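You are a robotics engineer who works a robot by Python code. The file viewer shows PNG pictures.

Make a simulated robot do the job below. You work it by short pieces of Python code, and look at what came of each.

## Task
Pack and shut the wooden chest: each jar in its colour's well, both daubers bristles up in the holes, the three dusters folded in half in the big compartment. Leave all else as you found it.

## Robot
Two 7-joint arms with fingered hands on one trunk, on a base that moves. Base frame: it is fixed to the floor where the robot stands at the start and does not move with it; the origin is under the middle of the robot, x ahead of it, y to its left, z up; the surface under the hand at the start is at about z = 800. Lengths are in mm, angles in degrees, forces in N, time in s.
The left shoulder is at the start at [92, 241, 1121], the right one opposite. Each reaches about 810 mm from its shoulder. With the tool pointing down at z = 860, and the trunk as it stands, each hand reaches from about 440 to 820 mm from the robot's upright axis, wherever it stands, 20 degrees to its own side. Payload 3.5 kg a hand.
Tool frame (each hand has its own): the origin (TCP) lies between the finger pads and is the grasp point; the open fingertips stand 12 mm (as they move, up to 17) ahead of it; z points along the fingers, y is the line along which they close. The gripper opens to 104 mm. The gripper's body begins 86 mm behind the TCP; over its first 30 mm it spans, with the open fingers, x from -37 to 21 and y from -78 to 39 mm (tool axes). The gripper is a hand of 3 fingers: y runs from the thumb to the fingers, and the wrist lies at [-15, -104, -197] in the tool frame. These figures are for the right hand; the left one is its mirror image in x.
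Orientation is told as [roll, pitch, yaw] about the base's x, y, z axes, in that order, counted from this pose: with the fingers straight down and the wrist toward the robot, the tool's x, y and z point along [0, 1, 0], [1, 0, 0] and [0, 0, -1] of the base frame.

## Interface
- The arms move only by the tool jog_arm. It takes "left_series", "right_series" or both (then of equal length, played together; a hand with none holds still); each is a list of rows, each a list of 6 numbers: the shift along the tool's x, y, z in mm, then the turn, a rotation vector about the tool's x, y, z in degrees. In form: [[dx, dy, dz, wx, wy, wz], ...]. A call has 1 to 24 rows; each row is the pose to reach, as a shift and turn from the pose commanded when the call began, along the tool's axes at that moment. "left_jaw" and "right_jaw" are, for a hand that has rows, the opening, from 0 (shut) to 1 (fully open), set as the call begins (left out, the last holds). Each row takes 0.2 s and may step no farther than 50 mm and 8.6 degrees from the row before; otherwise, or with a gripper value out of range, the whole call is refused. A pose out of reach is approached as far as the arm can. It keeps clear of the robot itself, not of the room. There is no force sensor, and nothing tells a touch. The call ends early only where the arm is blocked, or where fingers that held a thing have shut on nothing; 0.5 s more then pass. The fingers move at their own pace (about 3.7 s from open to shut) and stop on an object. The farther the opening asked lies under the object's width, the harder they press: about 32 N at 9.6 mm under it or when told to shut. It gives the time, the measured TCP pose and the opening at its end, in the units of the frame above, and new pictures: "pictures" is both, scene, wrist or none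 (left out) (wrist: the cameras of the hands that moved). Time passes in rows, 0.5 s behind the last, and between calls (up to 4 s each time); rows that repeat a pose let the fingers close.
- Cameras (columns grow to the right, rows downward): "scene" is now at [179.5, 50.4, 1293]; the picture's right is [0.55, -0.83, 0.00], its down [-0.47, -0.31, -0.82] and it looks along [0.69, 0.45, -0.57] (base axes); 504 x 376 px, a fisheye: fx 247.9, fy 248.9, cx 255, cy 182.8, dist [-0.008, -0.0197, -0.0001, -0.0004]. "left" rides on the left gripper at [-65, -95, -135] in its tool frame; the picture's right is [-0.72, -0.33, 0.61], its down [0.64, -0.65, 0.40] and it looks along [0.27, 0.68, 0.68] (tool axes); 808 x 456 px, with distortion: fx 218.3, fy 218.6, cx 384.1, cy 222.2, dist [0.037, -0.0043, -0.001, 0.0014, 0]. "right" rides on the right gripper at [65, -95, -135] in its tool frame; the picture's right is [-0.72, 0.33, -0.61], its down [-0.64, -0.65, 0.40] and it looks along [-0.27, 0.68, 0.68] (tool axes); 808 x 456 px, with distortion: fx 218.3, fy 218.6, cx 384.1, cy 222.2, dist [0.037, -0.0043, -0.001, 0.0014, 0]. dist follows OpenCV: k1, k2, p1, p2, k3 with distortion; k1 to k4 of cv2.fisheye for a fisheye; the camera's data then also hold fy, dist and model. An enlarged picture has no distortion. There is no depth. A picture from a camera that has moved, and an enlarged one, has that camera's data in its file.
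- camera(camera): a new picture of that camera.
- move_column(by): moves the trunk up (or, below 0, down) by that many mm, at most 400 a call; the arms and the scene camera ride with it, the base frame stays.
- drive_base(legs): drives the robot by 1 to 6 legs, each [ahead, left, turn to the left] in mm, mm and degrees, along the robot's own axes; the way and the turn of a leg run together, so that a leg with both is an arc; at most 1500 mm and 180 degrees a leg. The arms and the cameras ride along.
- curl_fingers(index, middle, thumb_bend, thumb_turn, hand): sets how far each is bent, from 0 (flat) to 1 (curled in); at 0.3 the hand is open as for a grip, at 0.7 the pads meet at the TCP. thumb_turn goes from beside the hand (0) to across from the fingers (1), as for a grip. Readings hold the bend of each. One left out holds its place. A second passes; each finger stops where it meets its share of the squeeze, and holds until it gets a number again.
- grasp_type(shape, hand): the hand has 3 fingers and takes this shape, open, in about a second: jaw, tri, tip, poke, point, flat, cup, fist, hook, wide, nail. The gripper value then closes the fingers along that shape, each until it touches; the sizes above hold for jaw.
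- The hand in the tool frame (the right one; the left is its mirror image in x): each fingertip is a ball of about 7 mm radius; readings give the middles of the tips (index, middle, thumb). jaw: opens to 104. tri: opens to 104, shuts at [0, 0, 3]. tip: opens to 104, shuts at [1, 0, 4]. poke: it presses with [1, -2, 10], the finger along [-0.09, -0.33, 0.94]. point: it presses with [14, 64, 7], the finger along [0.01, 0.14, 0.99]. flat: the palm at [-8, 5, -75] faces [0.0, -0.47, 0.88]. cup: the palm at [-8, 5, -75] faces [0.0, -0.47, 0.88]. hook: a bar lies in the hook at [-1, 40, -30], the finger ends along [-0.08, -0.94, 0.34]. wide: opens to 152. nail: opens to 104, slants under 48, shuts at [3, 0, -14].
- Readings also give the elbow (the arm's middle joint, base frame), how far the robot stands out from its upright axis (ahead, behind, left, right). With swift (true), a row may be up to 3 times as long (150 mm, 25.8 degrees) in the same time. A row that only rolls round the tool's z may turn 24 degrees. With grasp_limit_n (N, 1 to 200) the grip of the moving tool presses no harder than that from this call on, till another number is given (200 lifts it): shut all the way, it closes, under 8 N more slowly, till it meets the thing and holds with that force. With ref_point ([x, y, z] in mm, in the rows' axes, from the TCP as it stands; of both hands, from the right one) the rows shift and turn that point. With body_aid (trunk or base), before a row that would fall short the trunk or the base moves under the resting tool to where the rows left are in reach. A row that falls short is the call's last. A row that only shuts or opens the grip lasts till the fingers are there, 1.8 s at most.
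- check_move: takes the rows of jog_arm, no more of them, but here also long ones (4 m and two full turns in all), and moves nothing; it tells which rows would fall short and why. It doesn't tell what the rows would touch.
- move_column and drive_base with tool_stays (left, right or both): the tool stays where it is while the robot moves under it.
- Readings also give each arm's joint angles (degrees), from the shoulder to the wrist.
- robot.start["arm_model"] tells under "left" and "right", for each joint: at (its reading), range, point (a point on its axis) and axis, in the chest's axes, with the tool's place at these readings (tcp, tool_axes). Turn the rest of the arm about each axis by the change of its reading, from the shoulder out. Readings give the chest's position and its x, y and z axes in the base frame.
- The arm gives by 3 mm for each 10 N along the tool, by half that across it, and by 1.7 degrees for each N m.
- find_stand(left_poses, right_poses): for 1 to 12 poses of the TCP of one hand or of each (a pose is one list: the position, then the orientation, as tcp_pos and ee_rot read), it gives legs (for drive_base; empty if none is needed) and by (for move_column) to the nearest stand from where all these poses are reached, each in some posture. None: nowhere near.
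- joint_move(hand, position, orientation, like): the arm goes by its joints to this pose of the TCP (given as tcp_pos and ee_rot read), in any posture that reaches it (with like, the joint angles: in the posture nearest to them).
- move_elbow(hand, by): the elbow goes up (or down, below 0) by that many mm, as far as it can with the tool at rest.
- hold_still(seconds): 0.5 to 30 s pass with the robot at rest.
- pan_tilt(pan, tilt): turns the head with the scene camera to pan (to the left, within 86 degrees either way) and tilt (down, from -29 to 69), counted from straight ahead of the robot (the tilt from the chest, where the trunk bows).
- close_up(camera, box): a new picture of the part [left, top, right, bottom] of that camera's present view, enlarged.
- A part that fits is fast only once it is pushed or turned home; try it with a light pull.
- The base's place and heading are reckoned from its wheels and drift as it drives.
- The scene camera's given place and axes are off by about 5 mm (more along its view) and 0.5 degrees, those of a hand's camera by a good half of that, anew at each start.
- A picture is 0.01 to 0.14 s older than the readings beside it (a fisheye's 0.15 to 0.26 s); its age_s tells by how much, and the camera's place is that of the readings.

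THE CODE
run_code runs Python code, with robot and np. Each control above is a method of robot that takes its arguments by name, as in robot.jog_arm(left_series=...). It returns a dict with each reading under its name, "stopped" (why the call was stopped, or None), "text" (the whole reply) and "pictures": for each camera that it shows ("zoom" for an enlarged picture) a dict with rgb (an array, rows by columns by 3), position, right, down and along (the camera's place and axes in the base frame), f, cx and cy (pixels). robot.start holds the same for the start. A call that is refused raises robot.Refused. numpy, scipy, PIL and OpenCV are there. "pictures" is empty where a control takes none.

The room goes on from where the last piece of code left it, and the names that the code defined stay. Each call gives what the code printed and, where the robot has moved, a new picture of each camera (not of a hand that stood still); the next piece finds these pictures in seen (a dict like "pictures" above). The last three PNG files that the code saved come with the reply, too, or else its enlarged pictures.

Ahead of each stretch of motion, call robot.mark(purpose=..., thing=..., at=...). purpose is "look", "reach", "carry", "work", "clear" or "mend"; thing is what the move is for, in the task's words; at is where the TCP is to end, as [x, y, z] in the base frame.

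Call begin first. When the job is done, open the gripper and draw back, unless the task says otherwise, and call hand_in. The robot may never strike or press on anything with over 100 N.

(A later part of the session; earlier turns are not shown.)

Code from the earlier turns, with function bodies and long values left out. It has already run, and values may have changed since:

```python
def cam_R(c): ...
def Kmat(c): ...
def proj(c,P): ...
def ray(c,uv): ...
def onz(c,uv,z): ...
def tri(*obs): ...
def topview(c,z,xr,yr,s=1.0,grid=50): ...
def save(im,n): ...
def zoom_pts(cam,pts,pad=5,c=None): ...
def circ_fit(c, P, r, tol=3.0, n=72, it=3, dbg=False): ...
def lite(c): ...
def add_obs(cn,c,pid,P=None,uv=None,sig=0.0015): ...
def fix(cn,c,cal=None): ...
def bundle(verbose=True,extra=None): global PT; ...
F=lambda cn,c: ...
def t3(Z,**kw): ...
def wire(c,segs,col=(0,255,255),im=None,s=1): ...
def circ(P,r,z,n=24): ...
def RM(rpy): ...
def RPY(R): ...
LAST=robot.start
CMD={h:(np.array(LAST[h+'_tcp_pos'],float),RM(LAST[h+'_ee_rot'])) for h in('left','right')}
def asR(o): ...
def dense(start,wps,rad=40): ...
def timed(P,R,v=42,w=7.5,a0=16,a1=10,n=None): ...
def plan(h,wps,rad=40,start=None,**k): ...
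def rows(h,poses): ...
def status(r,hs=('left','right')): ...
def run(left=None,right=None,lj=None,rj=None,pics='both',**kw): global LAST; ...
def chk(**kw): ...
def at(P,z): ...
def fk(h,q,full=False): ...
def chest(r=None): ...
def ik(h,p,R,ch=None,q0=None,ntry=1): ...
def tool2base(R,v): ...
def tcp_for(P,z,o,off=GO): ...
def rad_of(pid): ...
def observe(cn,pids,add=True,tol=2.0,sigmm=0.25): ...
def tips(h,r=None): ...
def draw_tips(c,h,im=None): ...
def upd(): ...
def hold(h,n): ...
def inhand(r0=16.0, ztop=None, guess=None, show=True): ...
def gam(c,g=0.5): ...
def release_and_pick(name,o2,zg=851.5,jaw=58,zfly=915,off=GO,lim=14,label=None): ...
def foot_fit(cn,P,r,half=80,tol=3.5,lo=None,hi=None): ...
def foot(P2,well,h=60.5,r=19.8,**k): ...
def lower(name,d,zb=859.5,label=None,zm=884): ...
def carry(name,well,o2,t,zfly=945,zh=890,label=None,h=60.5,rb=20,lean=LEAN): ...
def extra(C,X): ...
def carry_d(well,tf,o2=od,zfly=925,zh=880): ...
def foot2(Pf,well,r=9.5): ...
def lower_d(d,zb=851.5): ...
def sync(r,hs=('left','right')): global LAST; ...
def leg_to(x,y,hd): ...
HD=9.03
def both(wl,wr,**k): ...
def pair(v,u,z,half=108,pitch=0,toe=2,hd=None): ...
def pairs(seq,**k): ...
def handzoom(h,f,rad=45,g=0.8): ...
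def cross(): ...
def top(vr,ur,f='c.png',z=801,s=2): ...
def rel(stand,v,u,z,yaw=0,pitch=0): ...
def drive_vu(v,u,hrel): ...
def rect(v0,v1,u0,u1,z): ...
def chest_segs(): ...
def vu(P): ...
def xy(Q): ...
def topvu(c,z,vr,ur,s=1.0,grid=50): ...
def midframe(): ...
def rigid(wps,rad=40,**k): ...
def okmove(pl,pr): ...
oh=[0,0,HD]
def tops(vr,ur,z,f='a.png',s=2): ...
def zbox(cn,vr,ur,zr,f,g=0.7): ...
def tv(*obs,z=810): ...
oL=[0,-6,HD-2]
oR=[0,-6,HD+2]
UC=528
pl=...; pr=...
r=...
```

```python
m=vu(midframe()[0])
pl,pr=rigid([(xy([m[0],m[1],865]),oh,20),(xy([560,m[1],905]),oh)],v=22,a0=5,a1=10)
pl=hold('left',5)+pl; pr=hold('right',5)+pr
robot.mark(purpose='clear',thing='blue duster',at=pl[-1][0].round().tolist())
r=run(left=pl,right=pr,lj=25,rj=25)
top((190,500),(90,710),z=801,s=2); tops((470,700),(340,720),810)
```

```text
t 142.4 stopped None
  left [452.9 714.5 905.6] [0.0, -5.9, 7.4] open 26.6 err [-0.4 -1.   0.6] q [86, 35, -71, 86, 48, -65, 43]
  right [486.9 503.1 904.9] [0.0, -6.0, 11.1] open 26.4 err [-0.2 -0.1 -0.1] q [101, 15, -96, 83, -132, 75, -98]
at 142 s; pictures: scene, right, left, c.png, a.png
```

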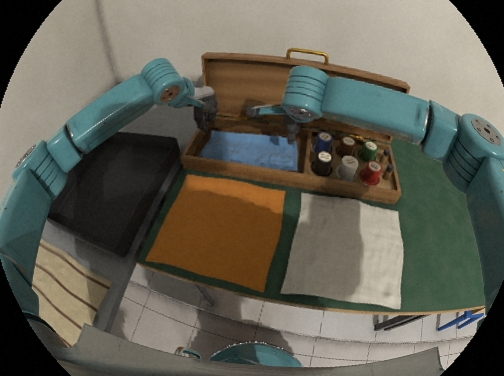

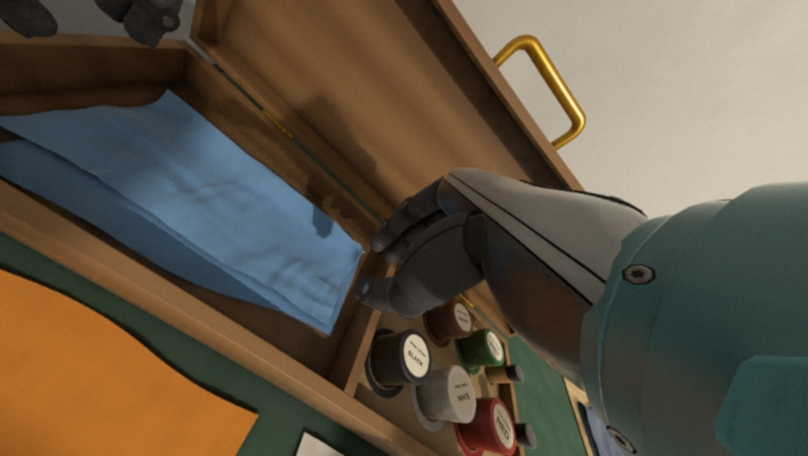

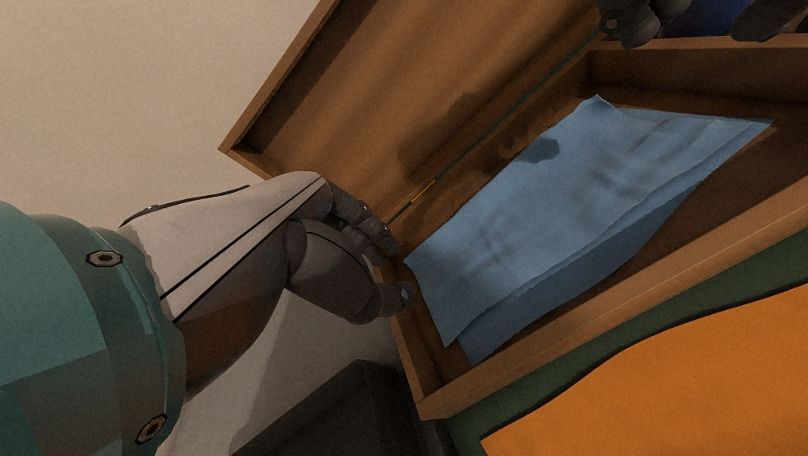

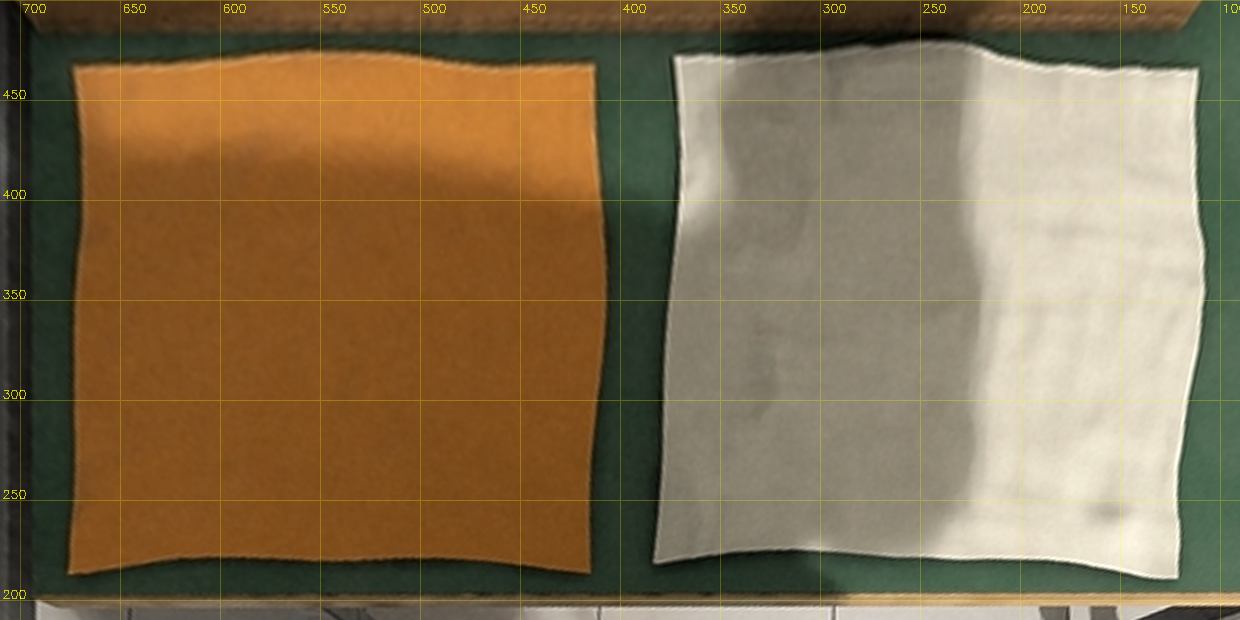

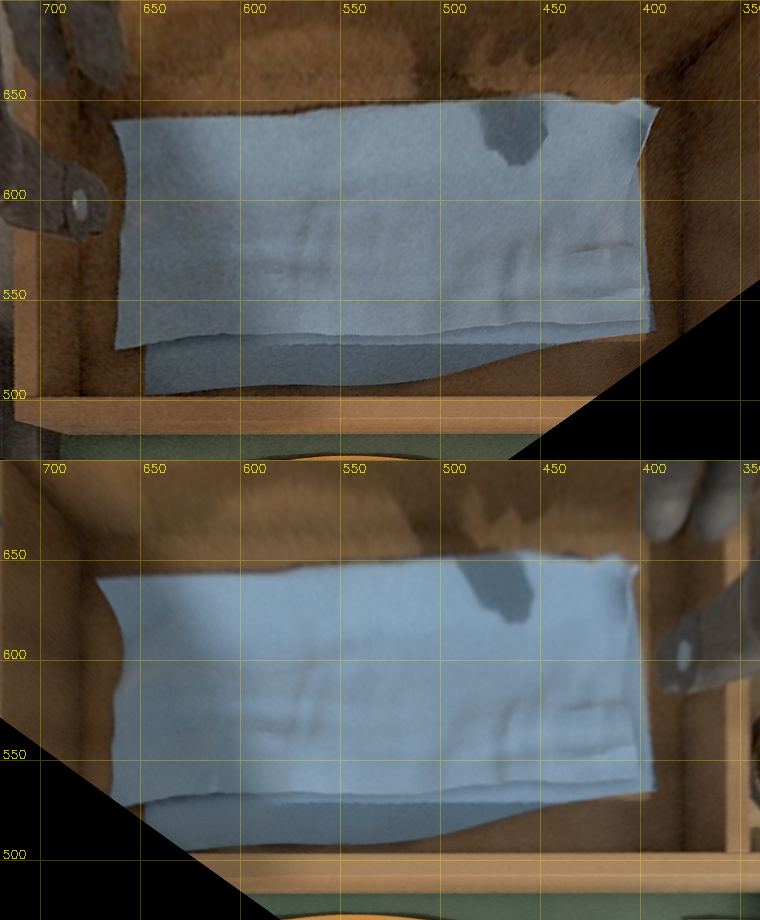

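```python
kw=dict(half=106,pitch=-2)
pl,pr=pairs([(440,536,900,kw,40),(340,539.5,860,kw,25),(340,539.5,807.5,kw)],v=32,a0=12,a1=3.5)
print(len(pl),[round(p[0][2]) for p in pl])
if okmove(pl,pr):
    robot.mark(purpose='reach',thing='orange duster',at=pl[-1][0].round().tolist())
    r=run(left=pl,right=pr,lj=48,rj=48,pics=None)
    print(r['left_fingertips'],r['right_fingertips'])
    if not r['stopped']:
        robot.mark(purpose='work',thing='orange duster',at=CMD['left'][0].round().tolist())
        r=run(left=hold('left',1),right=hold('right',1),lj=0,rj=0)
        print(r['left_fingertips'],r['right_fingertips'])
        cross(); top((190,500),(380,710))
```

```text
15 [905, 904, 903, 902, 898, 891, 882, 873, 863, 849, 835, 823, 815, 810, 808]
every row is in reach

t 145.9 stopped None
  left [233.8 689.  813.2] [-0.1, -2.0, 7.0] open 47.3 err [-0.7 -1.9  5.7] q [66, 62, -77, 133, 30, -69, 67]
  right [267.2 482.2 813. ] [0.2, -1.7, 11.1] open 47.7 err [-0.5  0.7  5.5] q [91, 10, -104, 118, -142, 98, -64]
[[-6.4, 30.6, 3.9], [11.7, 30.8, 3.7], [0.2, -30.6, 3.6]] [[6.1, 31.3, 4.2], [-10.9, 31.2, 3.8], [-0.6, -31.9, 2.7]]
t 149.2 stopped stopped in row 1 (left hand): the held thing left the tool; the commanded pose is now the measured one
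  left [233.4 689.1 811.4] [0.0, -2.0, 7.1] open 0.0 err [-1.1 -1.8  3.9] q [66, 62, -77, 133, 30, -69, 68]
  right [265.6 483.  810.9] [0.2, -1.8, 11.3] open 0.0 err [-2.1  1.5  3.4] q [91, 10, -105, 118, -142, 98, -64]
time_s: 149.2
left_tcp_pos: [233.4, 689.1, 811.4]
left_ee_rot: [0.0, -2.0, 7.1]
left_opening: 0.0
left_shape: jaw
left_bend: [0.73, 0.73, 0.66, 1.0]
left_fingertips: [[-5.4, -6.2, 1.1], [10.7, -3.5, 2.4], [2.5, -8.7, 0.8]]
left_joint angles: [66.1, 62.5, -77.4, 133.3, 29.6, -69.2, 67.7]
left_elbow: [-67.0, 896.0, 1031.0]
right_tcp_pos: [265.6, 483.0, 810.9]
right_ee_rot: [0.2, -1.8, 11.3]
right_opening: 0.0
right_shape: jaw
right_bend: [0.73, 0.74, 0.63, 1.0]
right_fingertips: [[5.1, -5.6, 0.7], [-9.9, -6.5, 0.2], [-0.6, -12.0, 1.1]]
right_joint angles: [90.9, 10.2, -104.7, 117.9, -142.0, 98.0, -63.7]
right_elbow: [303.0, 212.0, 1059.0]
left joints allow a turn about the tool's z of: [230.0, -100.0]
right joints allow a turn about the tool's z of: [270.0, -80.0]
trunk travel left (down, up): [-220.0, 534.0]
robot x, y, heading: [-142.9, 353.5, 16.6]
stands out: [500.0, 240.0, 560.0, 330.0]
chest position: [-75.0, 376.7, 1125.7]
chest axes: [[0.9385, 0.2813, -0.2004], [-0.2871, 0.9579, 0.0], [0.192, 0.0576, 0.9797]]
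head pan, tilt: [4.9, 50.1]
stopped in row 1 (left hand): the held thing left the tool; the commanded pose is now the measured one
[[-5.4, -6.2, 1.1], [10.7, -3.5, 2.4], [2.5, -8.7, 0.8]] [[5.1, -5.6, 0.7], [-9.9, -6.5, 0.2], [-0.6, -12.0, 1.1]]
at 149 s; pictures: scene, right, left, a.png, b.png, c.png
```

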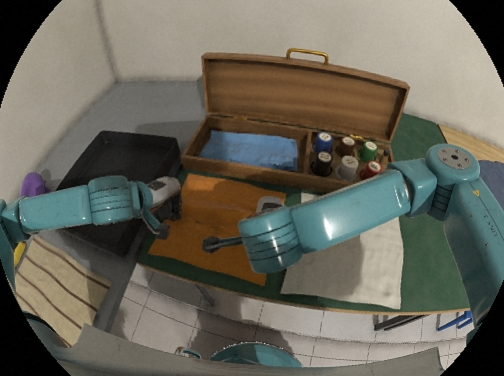

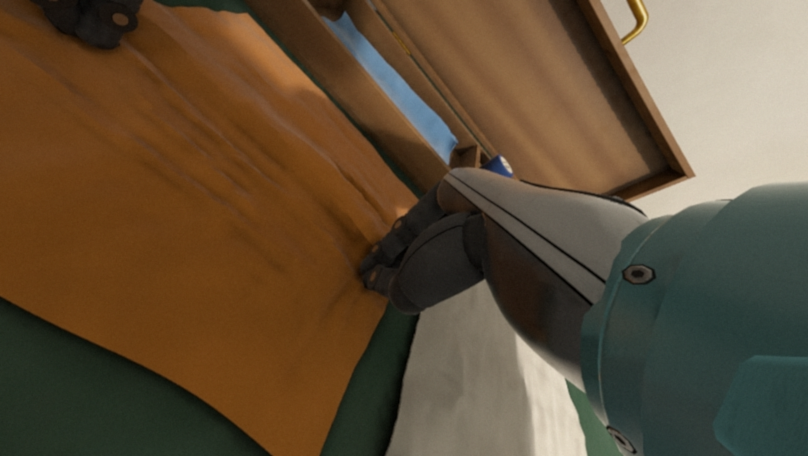

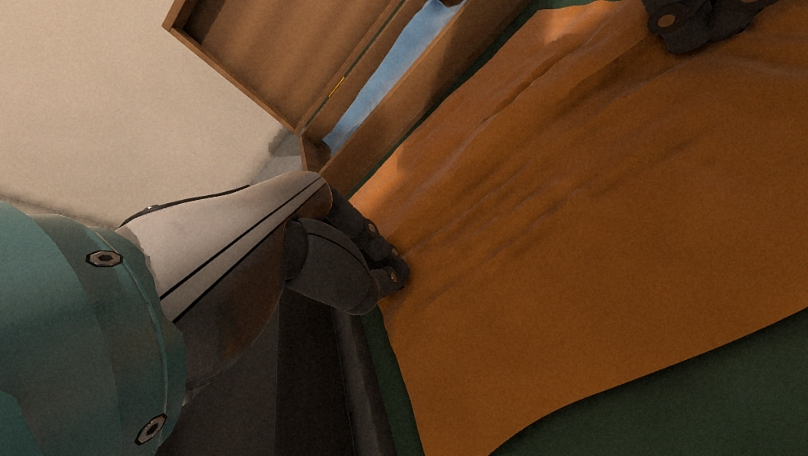

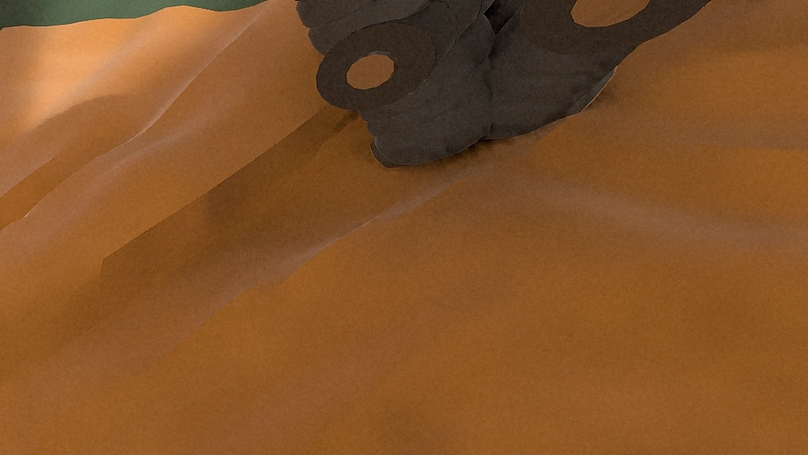

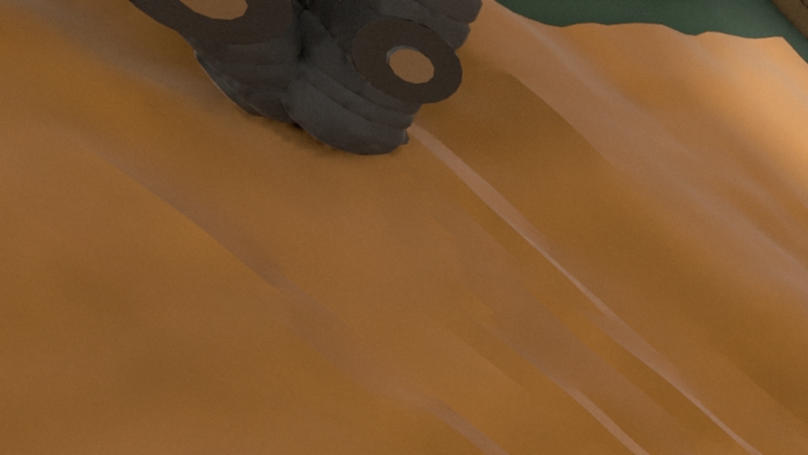

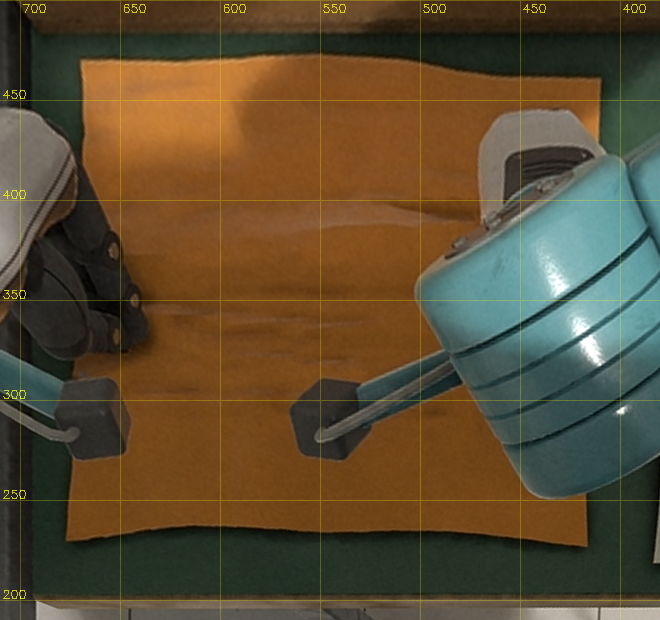

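```python
sync(LAST)
oL=[0,-1,HD-2]; oR=[0,-1,HD+2]
upL=(xy([339,644,827]),RM(oL)); upR=(xy([337,435,827]),RM(oR))
pl,pr=both([upL],[upR],v=10,a0=8,a1=5)
dl=plan('left',[(xy([339,644,807.5]),oL)],start=upL,v=8,a0=3,a1=2); dr=plan('right',[(xy([337,435,807.5]),oR)],start=upR,n=len(dl),v=8,a0=3,a1=2)
pl=pl+[upL]*5+dl; pr=pr+[upR]*5+dr
robot.mark(purpose='mend',thing='orange duster',at=pl[-1][0].round().tolist())
r=run(left=pl,right=pr,lj=56,rj=56)
print(r['left_fingertips'],r['right_fingertips'])
cross(); top((190,500),(380,710))
```

```text
t 152.9 stopped None
  left [233.7 688.5 812.6] [-0.2, -1.1, 7.0] open 55.5 err [-0.  -0.7  5.1] q [66, 62, -77, 132, 32, -69, 67]
  right [265.6 482.5 812.5] [0.1, -0.6, 11.2] open 55.9 err [ 1.1 -0.   5. ] q [91, 11, -104, 117, -141, 97, -64]
[[-6.1, 35.1, 4.6], [11.4, 34.9, 4.3], [1.3, -36.3, 3.5]] [[6.0, 35.0, 4.0], [-11.5, 35.4, 4.4], [-1.2, -35.4, 3.0]]
at 153 s; pictures: scene, right, left, a.png, b.png, c.png
```

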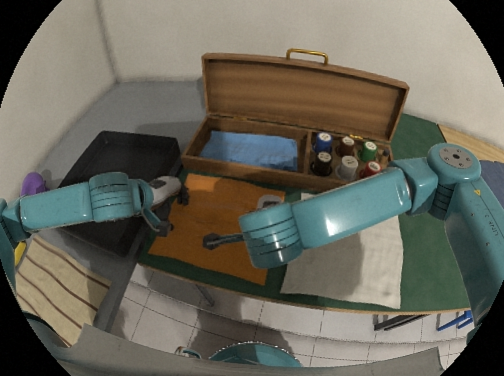

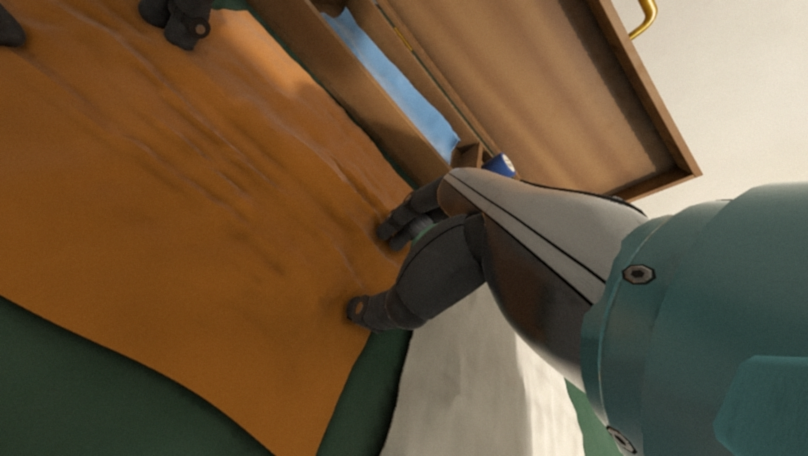

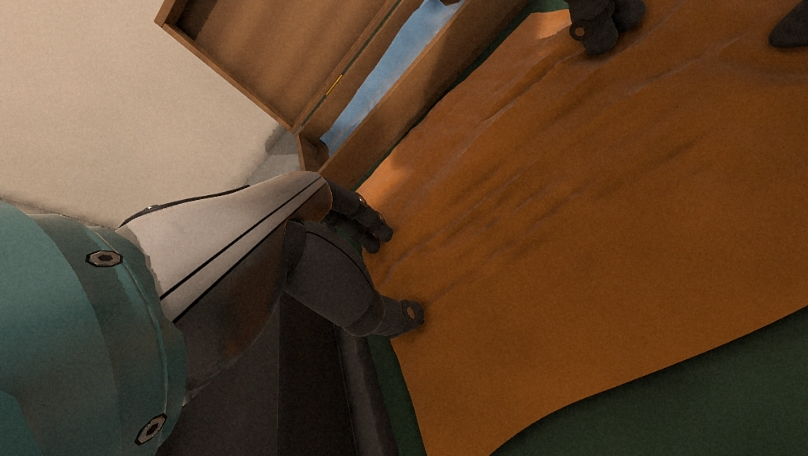

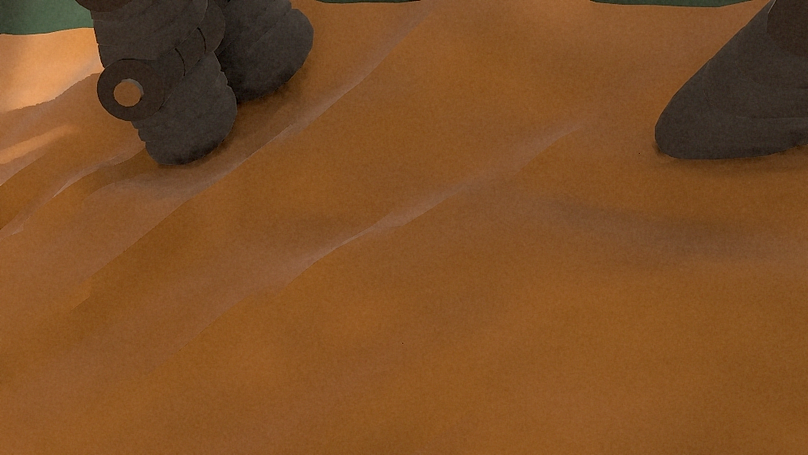

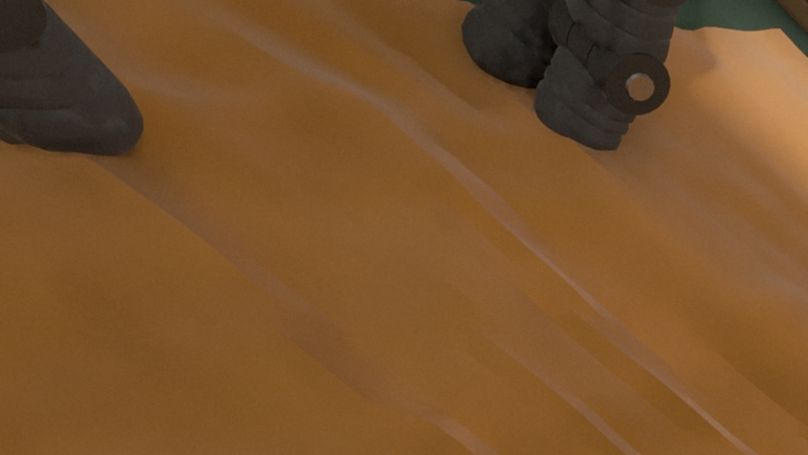

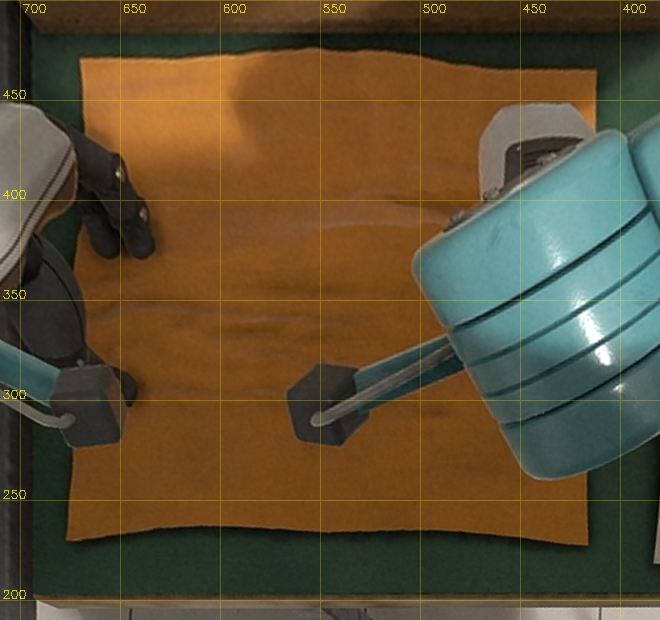

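```python
robot.mark(purpose='work',thing='orange duster',at=CMD['left'][0].round().tolist())
r=run(left=hold('left',1),right=hold('right',1),lj=28,rj=28)
print(r['left_fingertips'],r['right_fingertips'])
cross(); top((190,500),(380,710))
```

```text
t 154.2 stopped None
  left [234.7 689.5 809.5] [-0.2, -1.3, 7.0] open 17.9 err [1.  0.3 2. ] q [66, 62, -77, 132, 31, -69, 67]
  right [265.8 483.2 809.6] [-0.1, -1.2, 10.9] open 18.2 err [1.3 0.7 2.1] q [91, 10, -105, 117, -141, 98, -64]
[[-5.6, 8.7, 1.4], [10.9, 10.5, -0.6], [-2.1, -4.0, -1.6]] [[5.0, 8.7, 1.2], [-10.9, 14.0, 2.2], [1.5, -5.5, -0.7]]
at 155 s; pictures: scene, right, left, a.png, b.png, c.png
```

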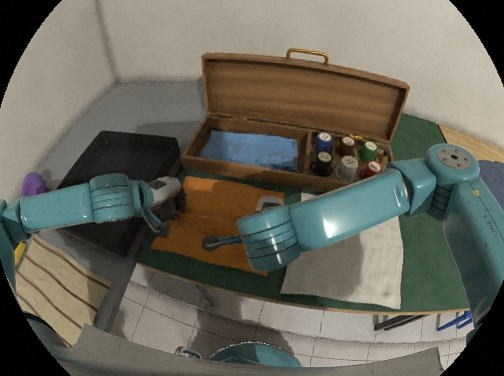

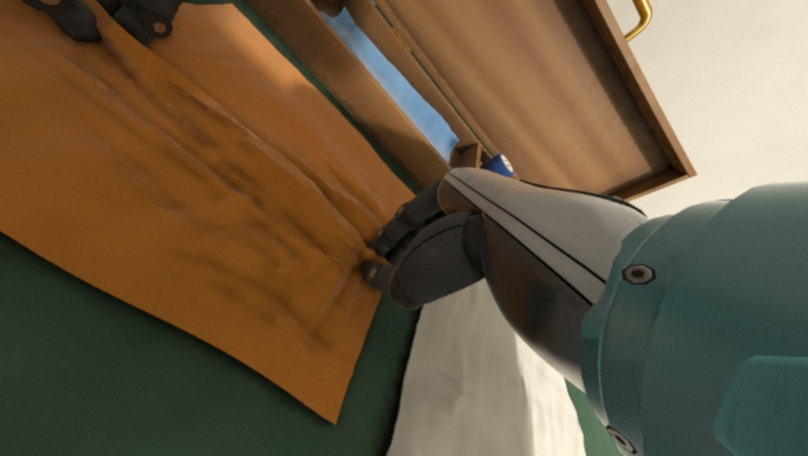

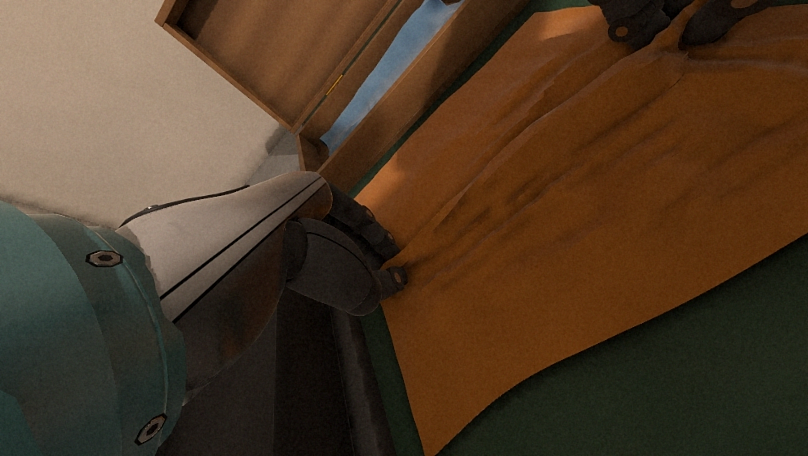

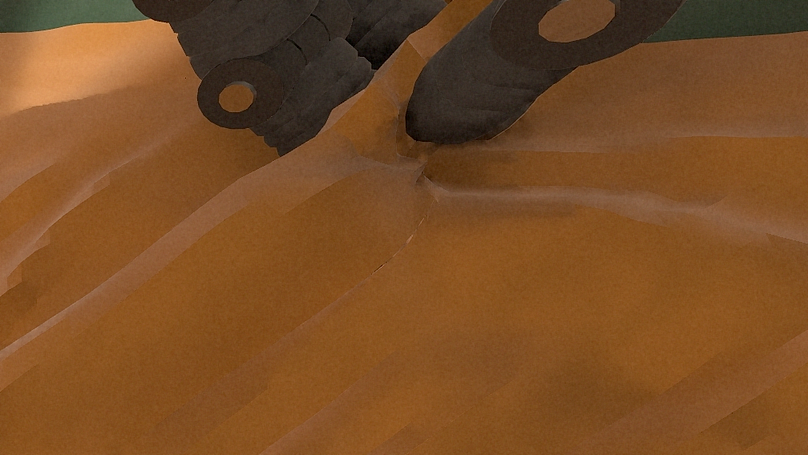

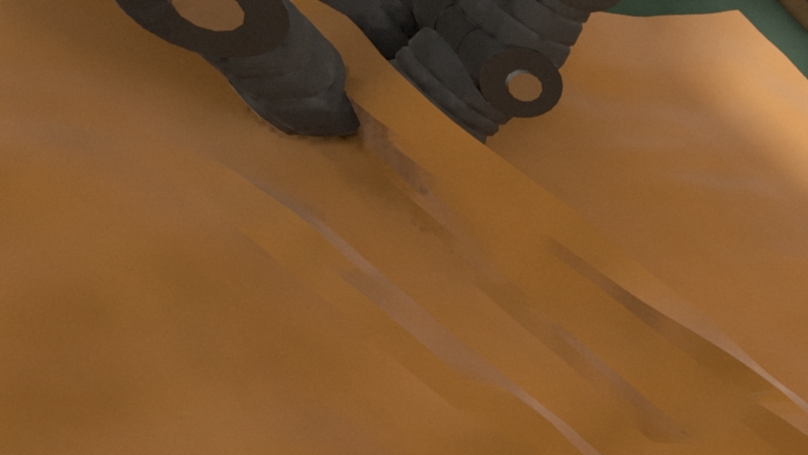

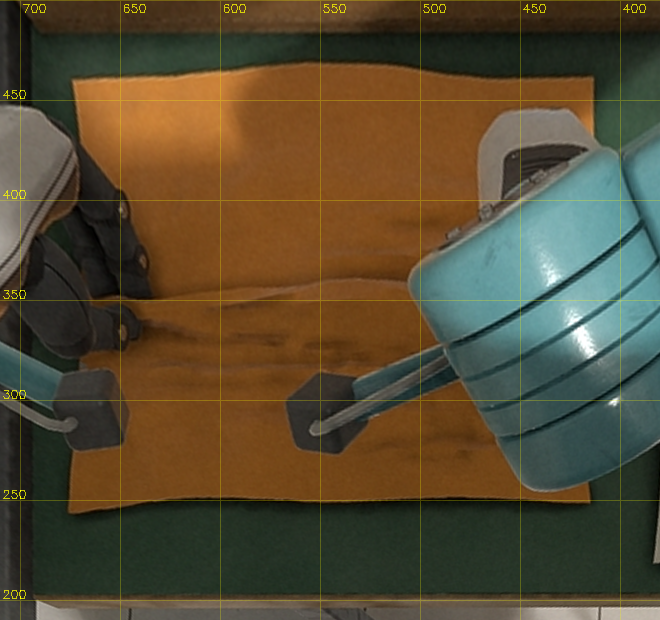

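```python
pl=[(at(CMD['left'][0],811),CMD['left'][1])]*5; pr=[(at(CMD['right'][0],811),CMD['right'][1])]*5
r=run(left=pl,right=pr,lj=0,rj=0,pics=None)
print(r['left_fingertips'],r['right_fingertips'])
if r['stopped']: sync(r)
pl,pr=both([(xy([342,644.5,845]),oL)],[(xy([342,434.5,845]),oR)],v=14,a0=5,a1=6)
robot.mark(purpose='work',thing='orange duster',at=pl[-1][0].round().tolist())
r=run(left=pl,right=pr)
print(r['left_fingertips'],r['right_fingertips'])
cross(); top((190,500),(380,710))
```

```text
t 156.0 stopped None
  left [234.4 689.3 812.4] [-0.3, -1.2, 7.0] open 0.0 err [0.7 0.1 1.4] q [66, 62, -76, 133, 31, -69, 67]
  right [266.3 482.3 812.2] [-0.2, -1.3, 10.9] open 3.0 err [ 1.8 -0.2  1.2] q [91, 10, -104, 117, -141, 98, -64]
[[-6.3, 5.0, 4.4], [10.8, 1.0, 1.2], [-1.3, -7.4, 1.6]] [[6.2, 5.9, 2.7], [-10.4, 6.2, 3.3], [1.0, -6.7, 0.9]]
t 158.2 stopped None
  left [236.6 691.3 844.8] [-0.2, -1.1, 7.0] open 0.0 err [-0.   1.1 -0.2] q [70, 63, -74, 135, 38, -73, 65]
  right [270.5 482.4 844.3] [-0.2, -1.0, 10.9] open 0.0 err [ 0.9 -0.4 -0.7] q [94, 11, -101, 119, -136, 100, -66]
[[-5.5, 3.4, 4.2], [11.1, 0.1, 1.2], [-1.3, -7.4, 1.6]] [[6.0, 5.5, 5.3], [-13.3, 1.1, 1.1], [0.7, -5.2, 1.3]]
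at 158 s; pictures: scene, right, left, a.png, b.png, c.png
```

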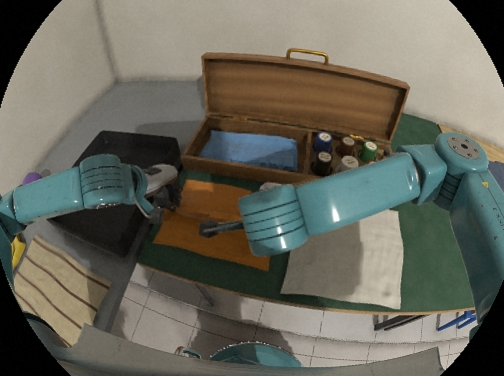

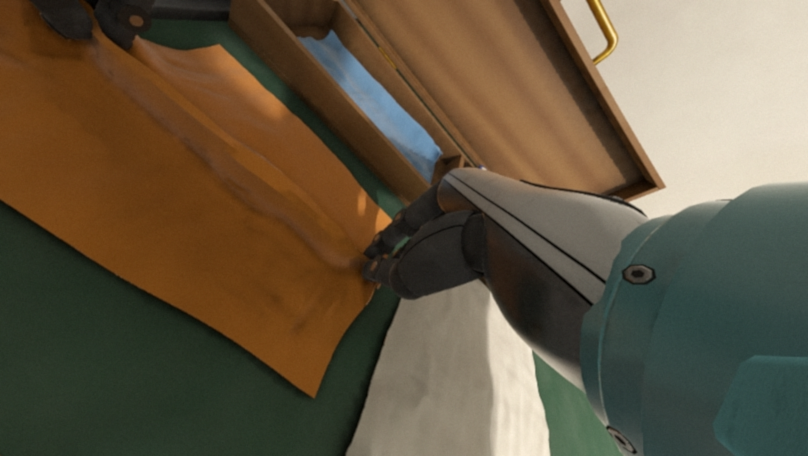

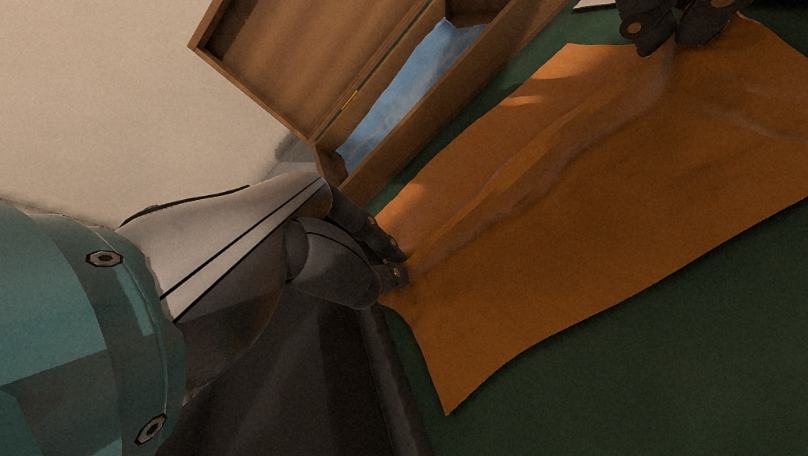

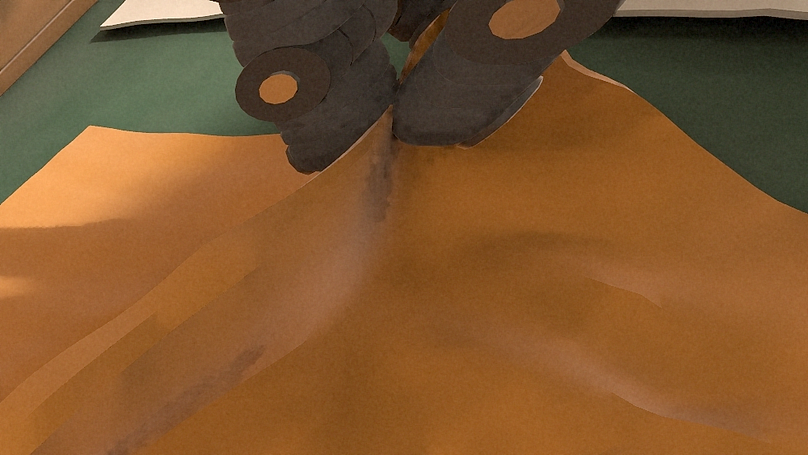

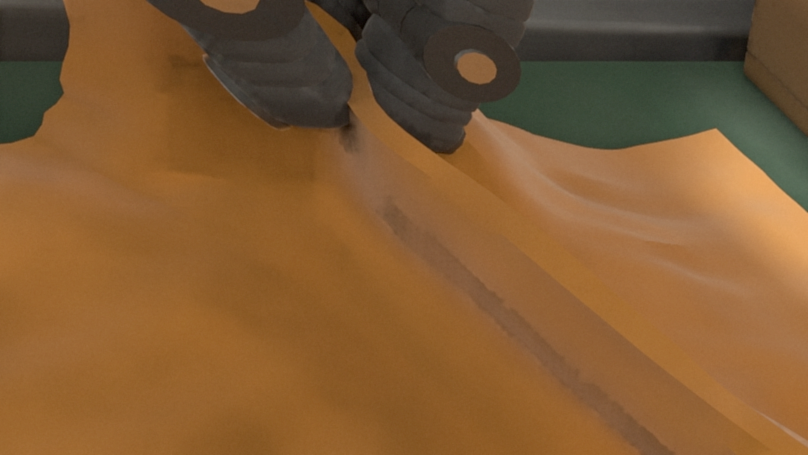

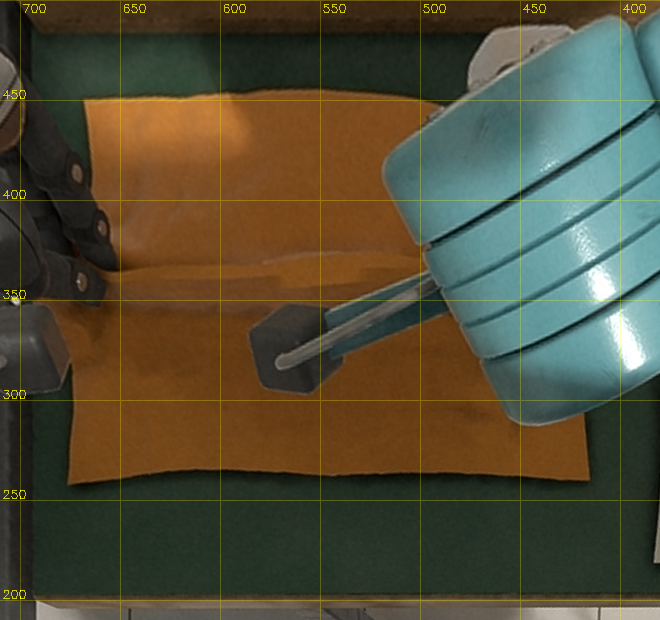

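```python
pl,pr=rigid([(xy([345,539,925]),oh,35),(xy([420,UC,975]),oh)],v=24,a0=7,a1=6)
if okmove(pl,pr):
    robot.mark(purpose='work',thing='orange duster',at=pl[-1][0].round().tolist())
    r=run(left=pl,right=pr)
    print(r['left_fingertips'],r['right_fingertips'])
    zs=zbox('scene',(380,460),(380,680),(820,985),'a.png',0.7)
    zl=zbox('left',(380,460),(390,670),(830,900),'b.png',0.7)
    zr=zbox('right',(380,460),(390,670),(830,900),'c.png',0.7)
```

```text
every row is in reach

t 160.9 stopped None
  left [314.9 692.4 974.6] [-0.2, -1.0, 7.0] open 0.0 err [-0.5  1.3 -0.4] q [89, 51, -65, 119, 59, -85, 54]
  right [349.4 483.8 974.6] [-0.2, -1.0, 10.9] open 0.0 err [ 1.   0.1 -0.4] q [110, 17, -89, 110, -119, 96, -84]
[[-5.5, 3.4, 4.2], [11.1, 0.1, 1.2], [-1.3, -7.4, 1.6]] [[6.0, 5.5, 5.3], [-13.3, 1.1, 1.1], [0.7, -5.2, 1.3]]
at 162 s; pictures: scene, right, left, a.png, b.png, c.png
```

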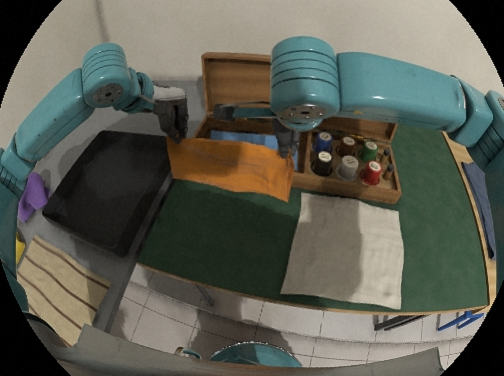

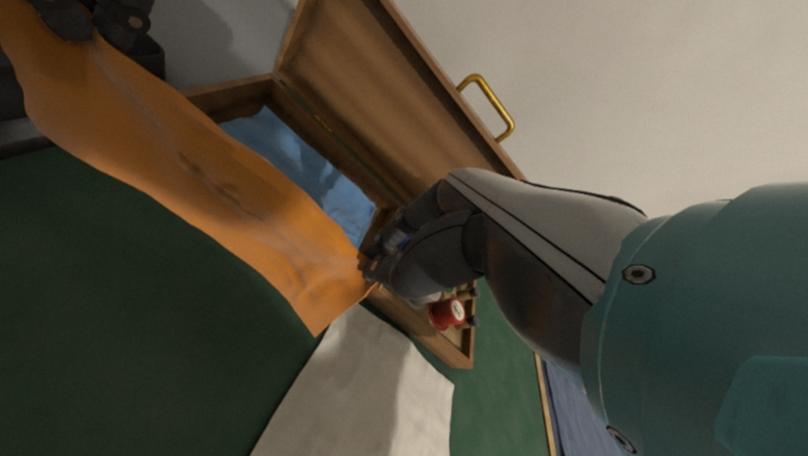

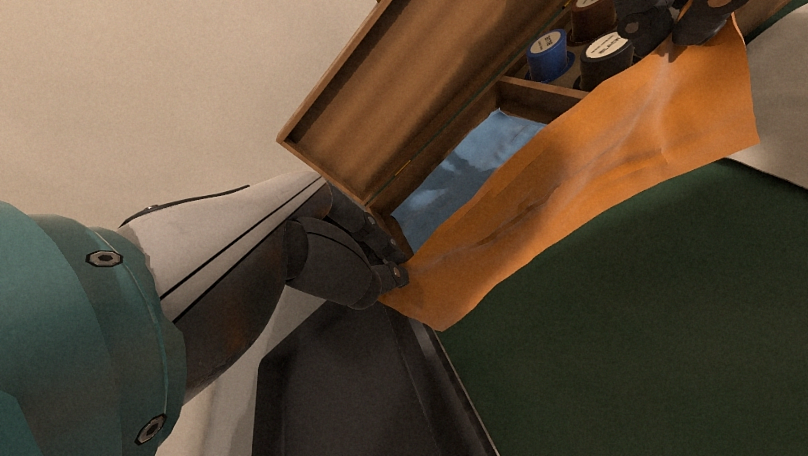

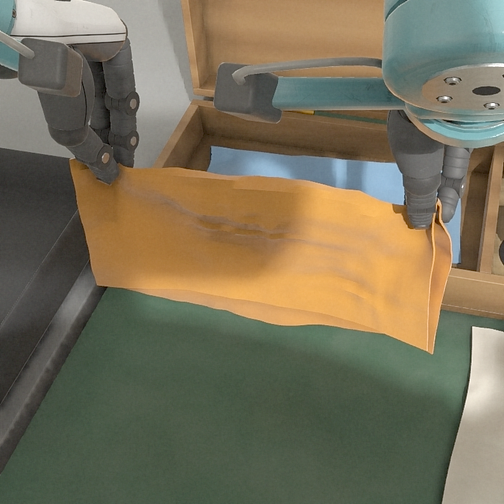

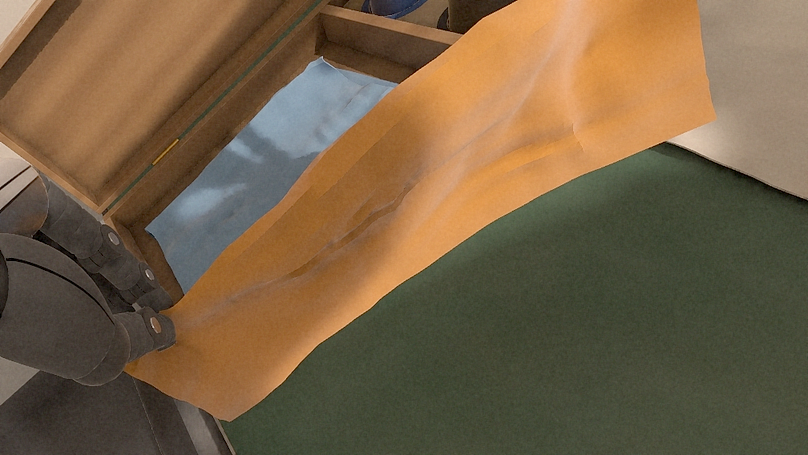

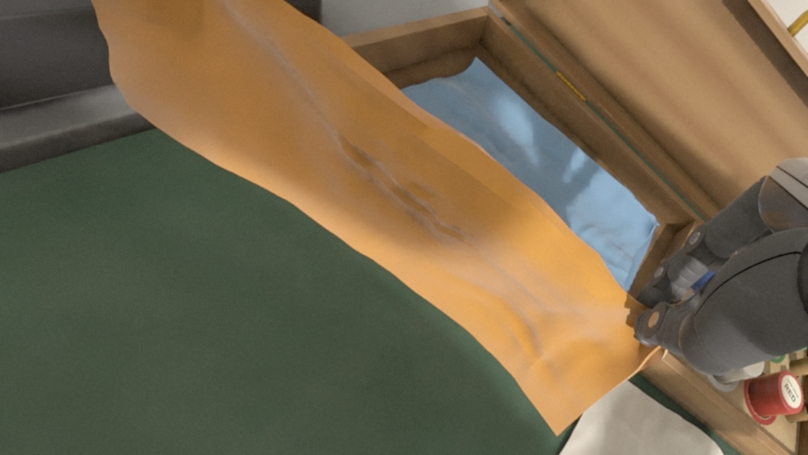

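```python
X,e=tri((zs,(427,349)),(zl,(716,119)),(zr,(557,436))); print(vu(X),e)
pl,pr=rigid([(xy([470,UC,945]),oh,25),(xy([527,UC,912]),oh,30),(xy([578,UC,873]),oh,20),(xy([608,UC,845]),oh,10),(xy([623,UC,831]),oh)],v=24,a0=8,a1=3)
if okmove(pl,pr):
    robot.mark(purpose='carry',thing='orange duster',at=pl[-1][0].round().tolist())
    r=run(left=pl,right=pr)
    top((470,700),(340,720),z=815); tops((470,700),(340,720),815)
```

```text
[379.8 406.6 880.7] [0.7, 0.6, 0.1]
every row is in reach

t 165.8 stopped None
  left [515.2 723.3 830.4] [-0.3, -1.1, 7.0] open 0.0 err [-0.7  0.4 -0.6] q [84, 18, -70, 49, 54, -53, 24]
  right [549.4 514.9 830. ] [-0.2, -1.0, 10.9] open 0.0 err [ 0.5 -0.6 -1. ] q [94, 3, -97, 49, -126, 59, -115]
at 166 s; pictures: scene, right, left, c.png, a.png
```

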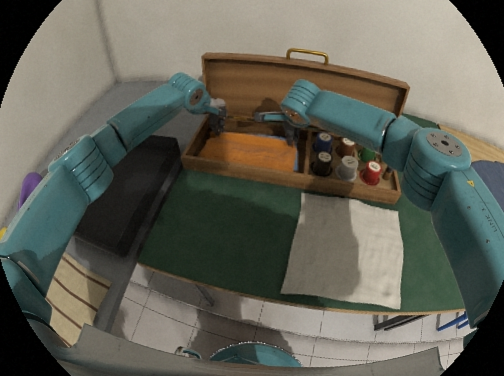

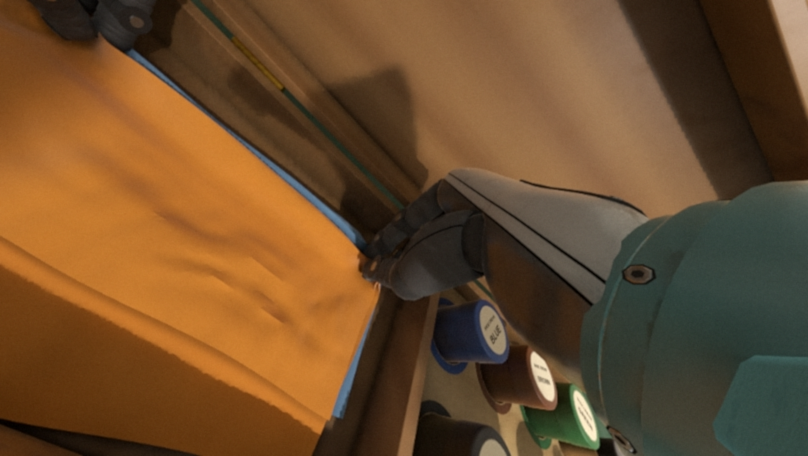

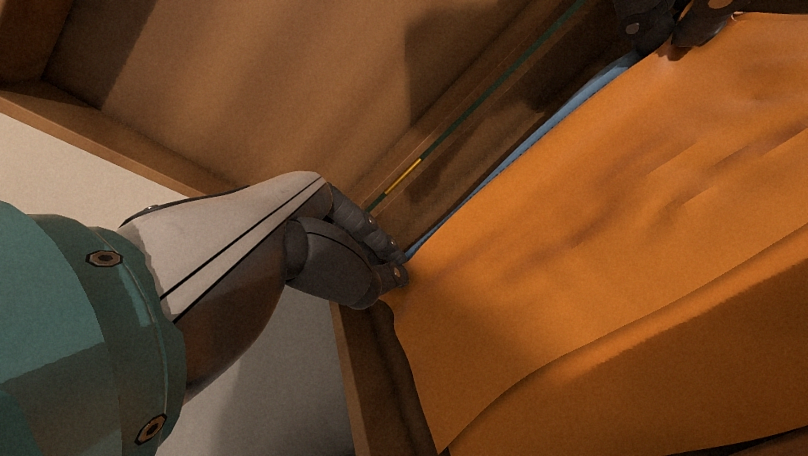

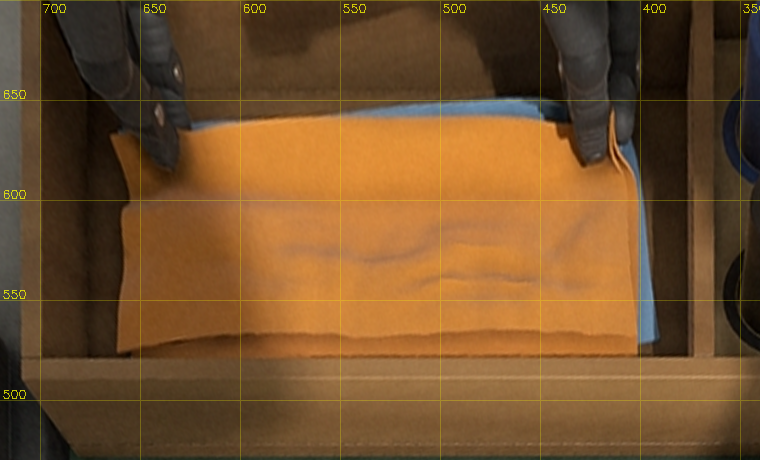

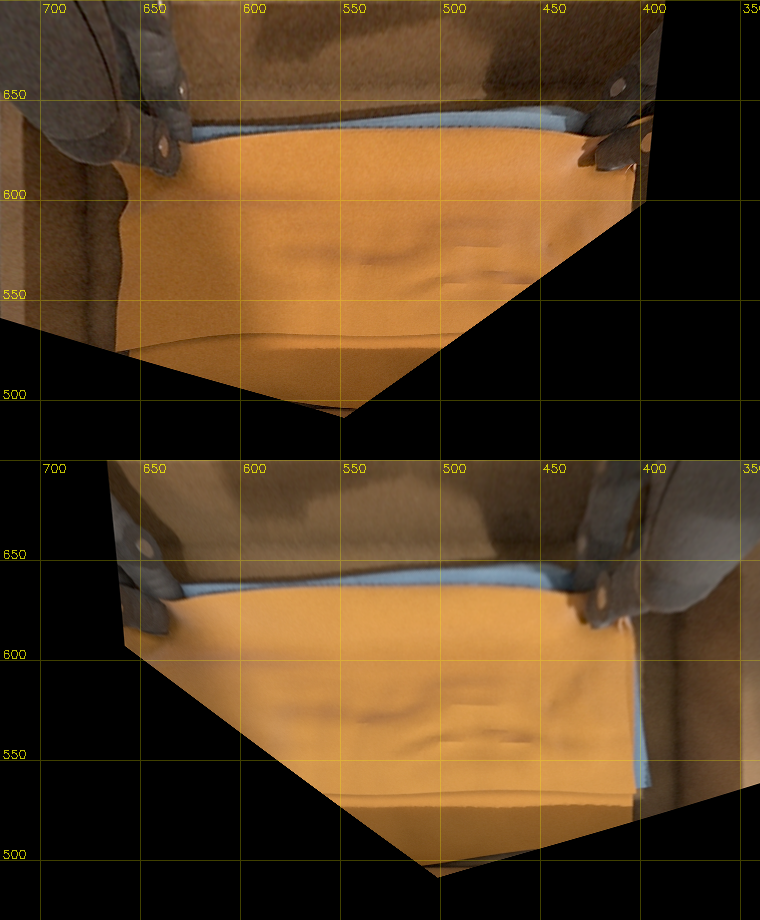

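```python
pl,pr=rigid([(xy([603,UC,884]),oh,25),(xy([566,UC,919]),oh,25),(xy([522,UC,930]),oh)],v=24,a0=8,a1=5)
robot.mark(purpose='work',thing='orange duster',at=pl[-1][0].round().tolist())
r=run(left=pl,right=pr)
zs=zbox('scene',(490,560),(380,680),(810,935),'a.png',0.7)
zl=zbox('left',(490,540),(390,670),(810,860),'b.png',0.6)
zr=zbox('right',(490,540),(390,670),(810,860),'c.png',0.6)
```

```text
t 168.2 stopped None
  left [416.2 708.  929. ] [-0.2, -1.1, 7.0] open 0.0 err [ 0.   0.9 -1. ] q [88, 38, -70, 92, 54, -73, 43]
  right [450.5 499.3 929.1] [-0.2, -1.0, 10.9] open 0.0 err [ 1.4 -0.4 -0.9] q [105, 15, -94, 88, -124, 80, -98]
at 168 s; pictures: scene, right, left, a.png, b.png, c.png
```

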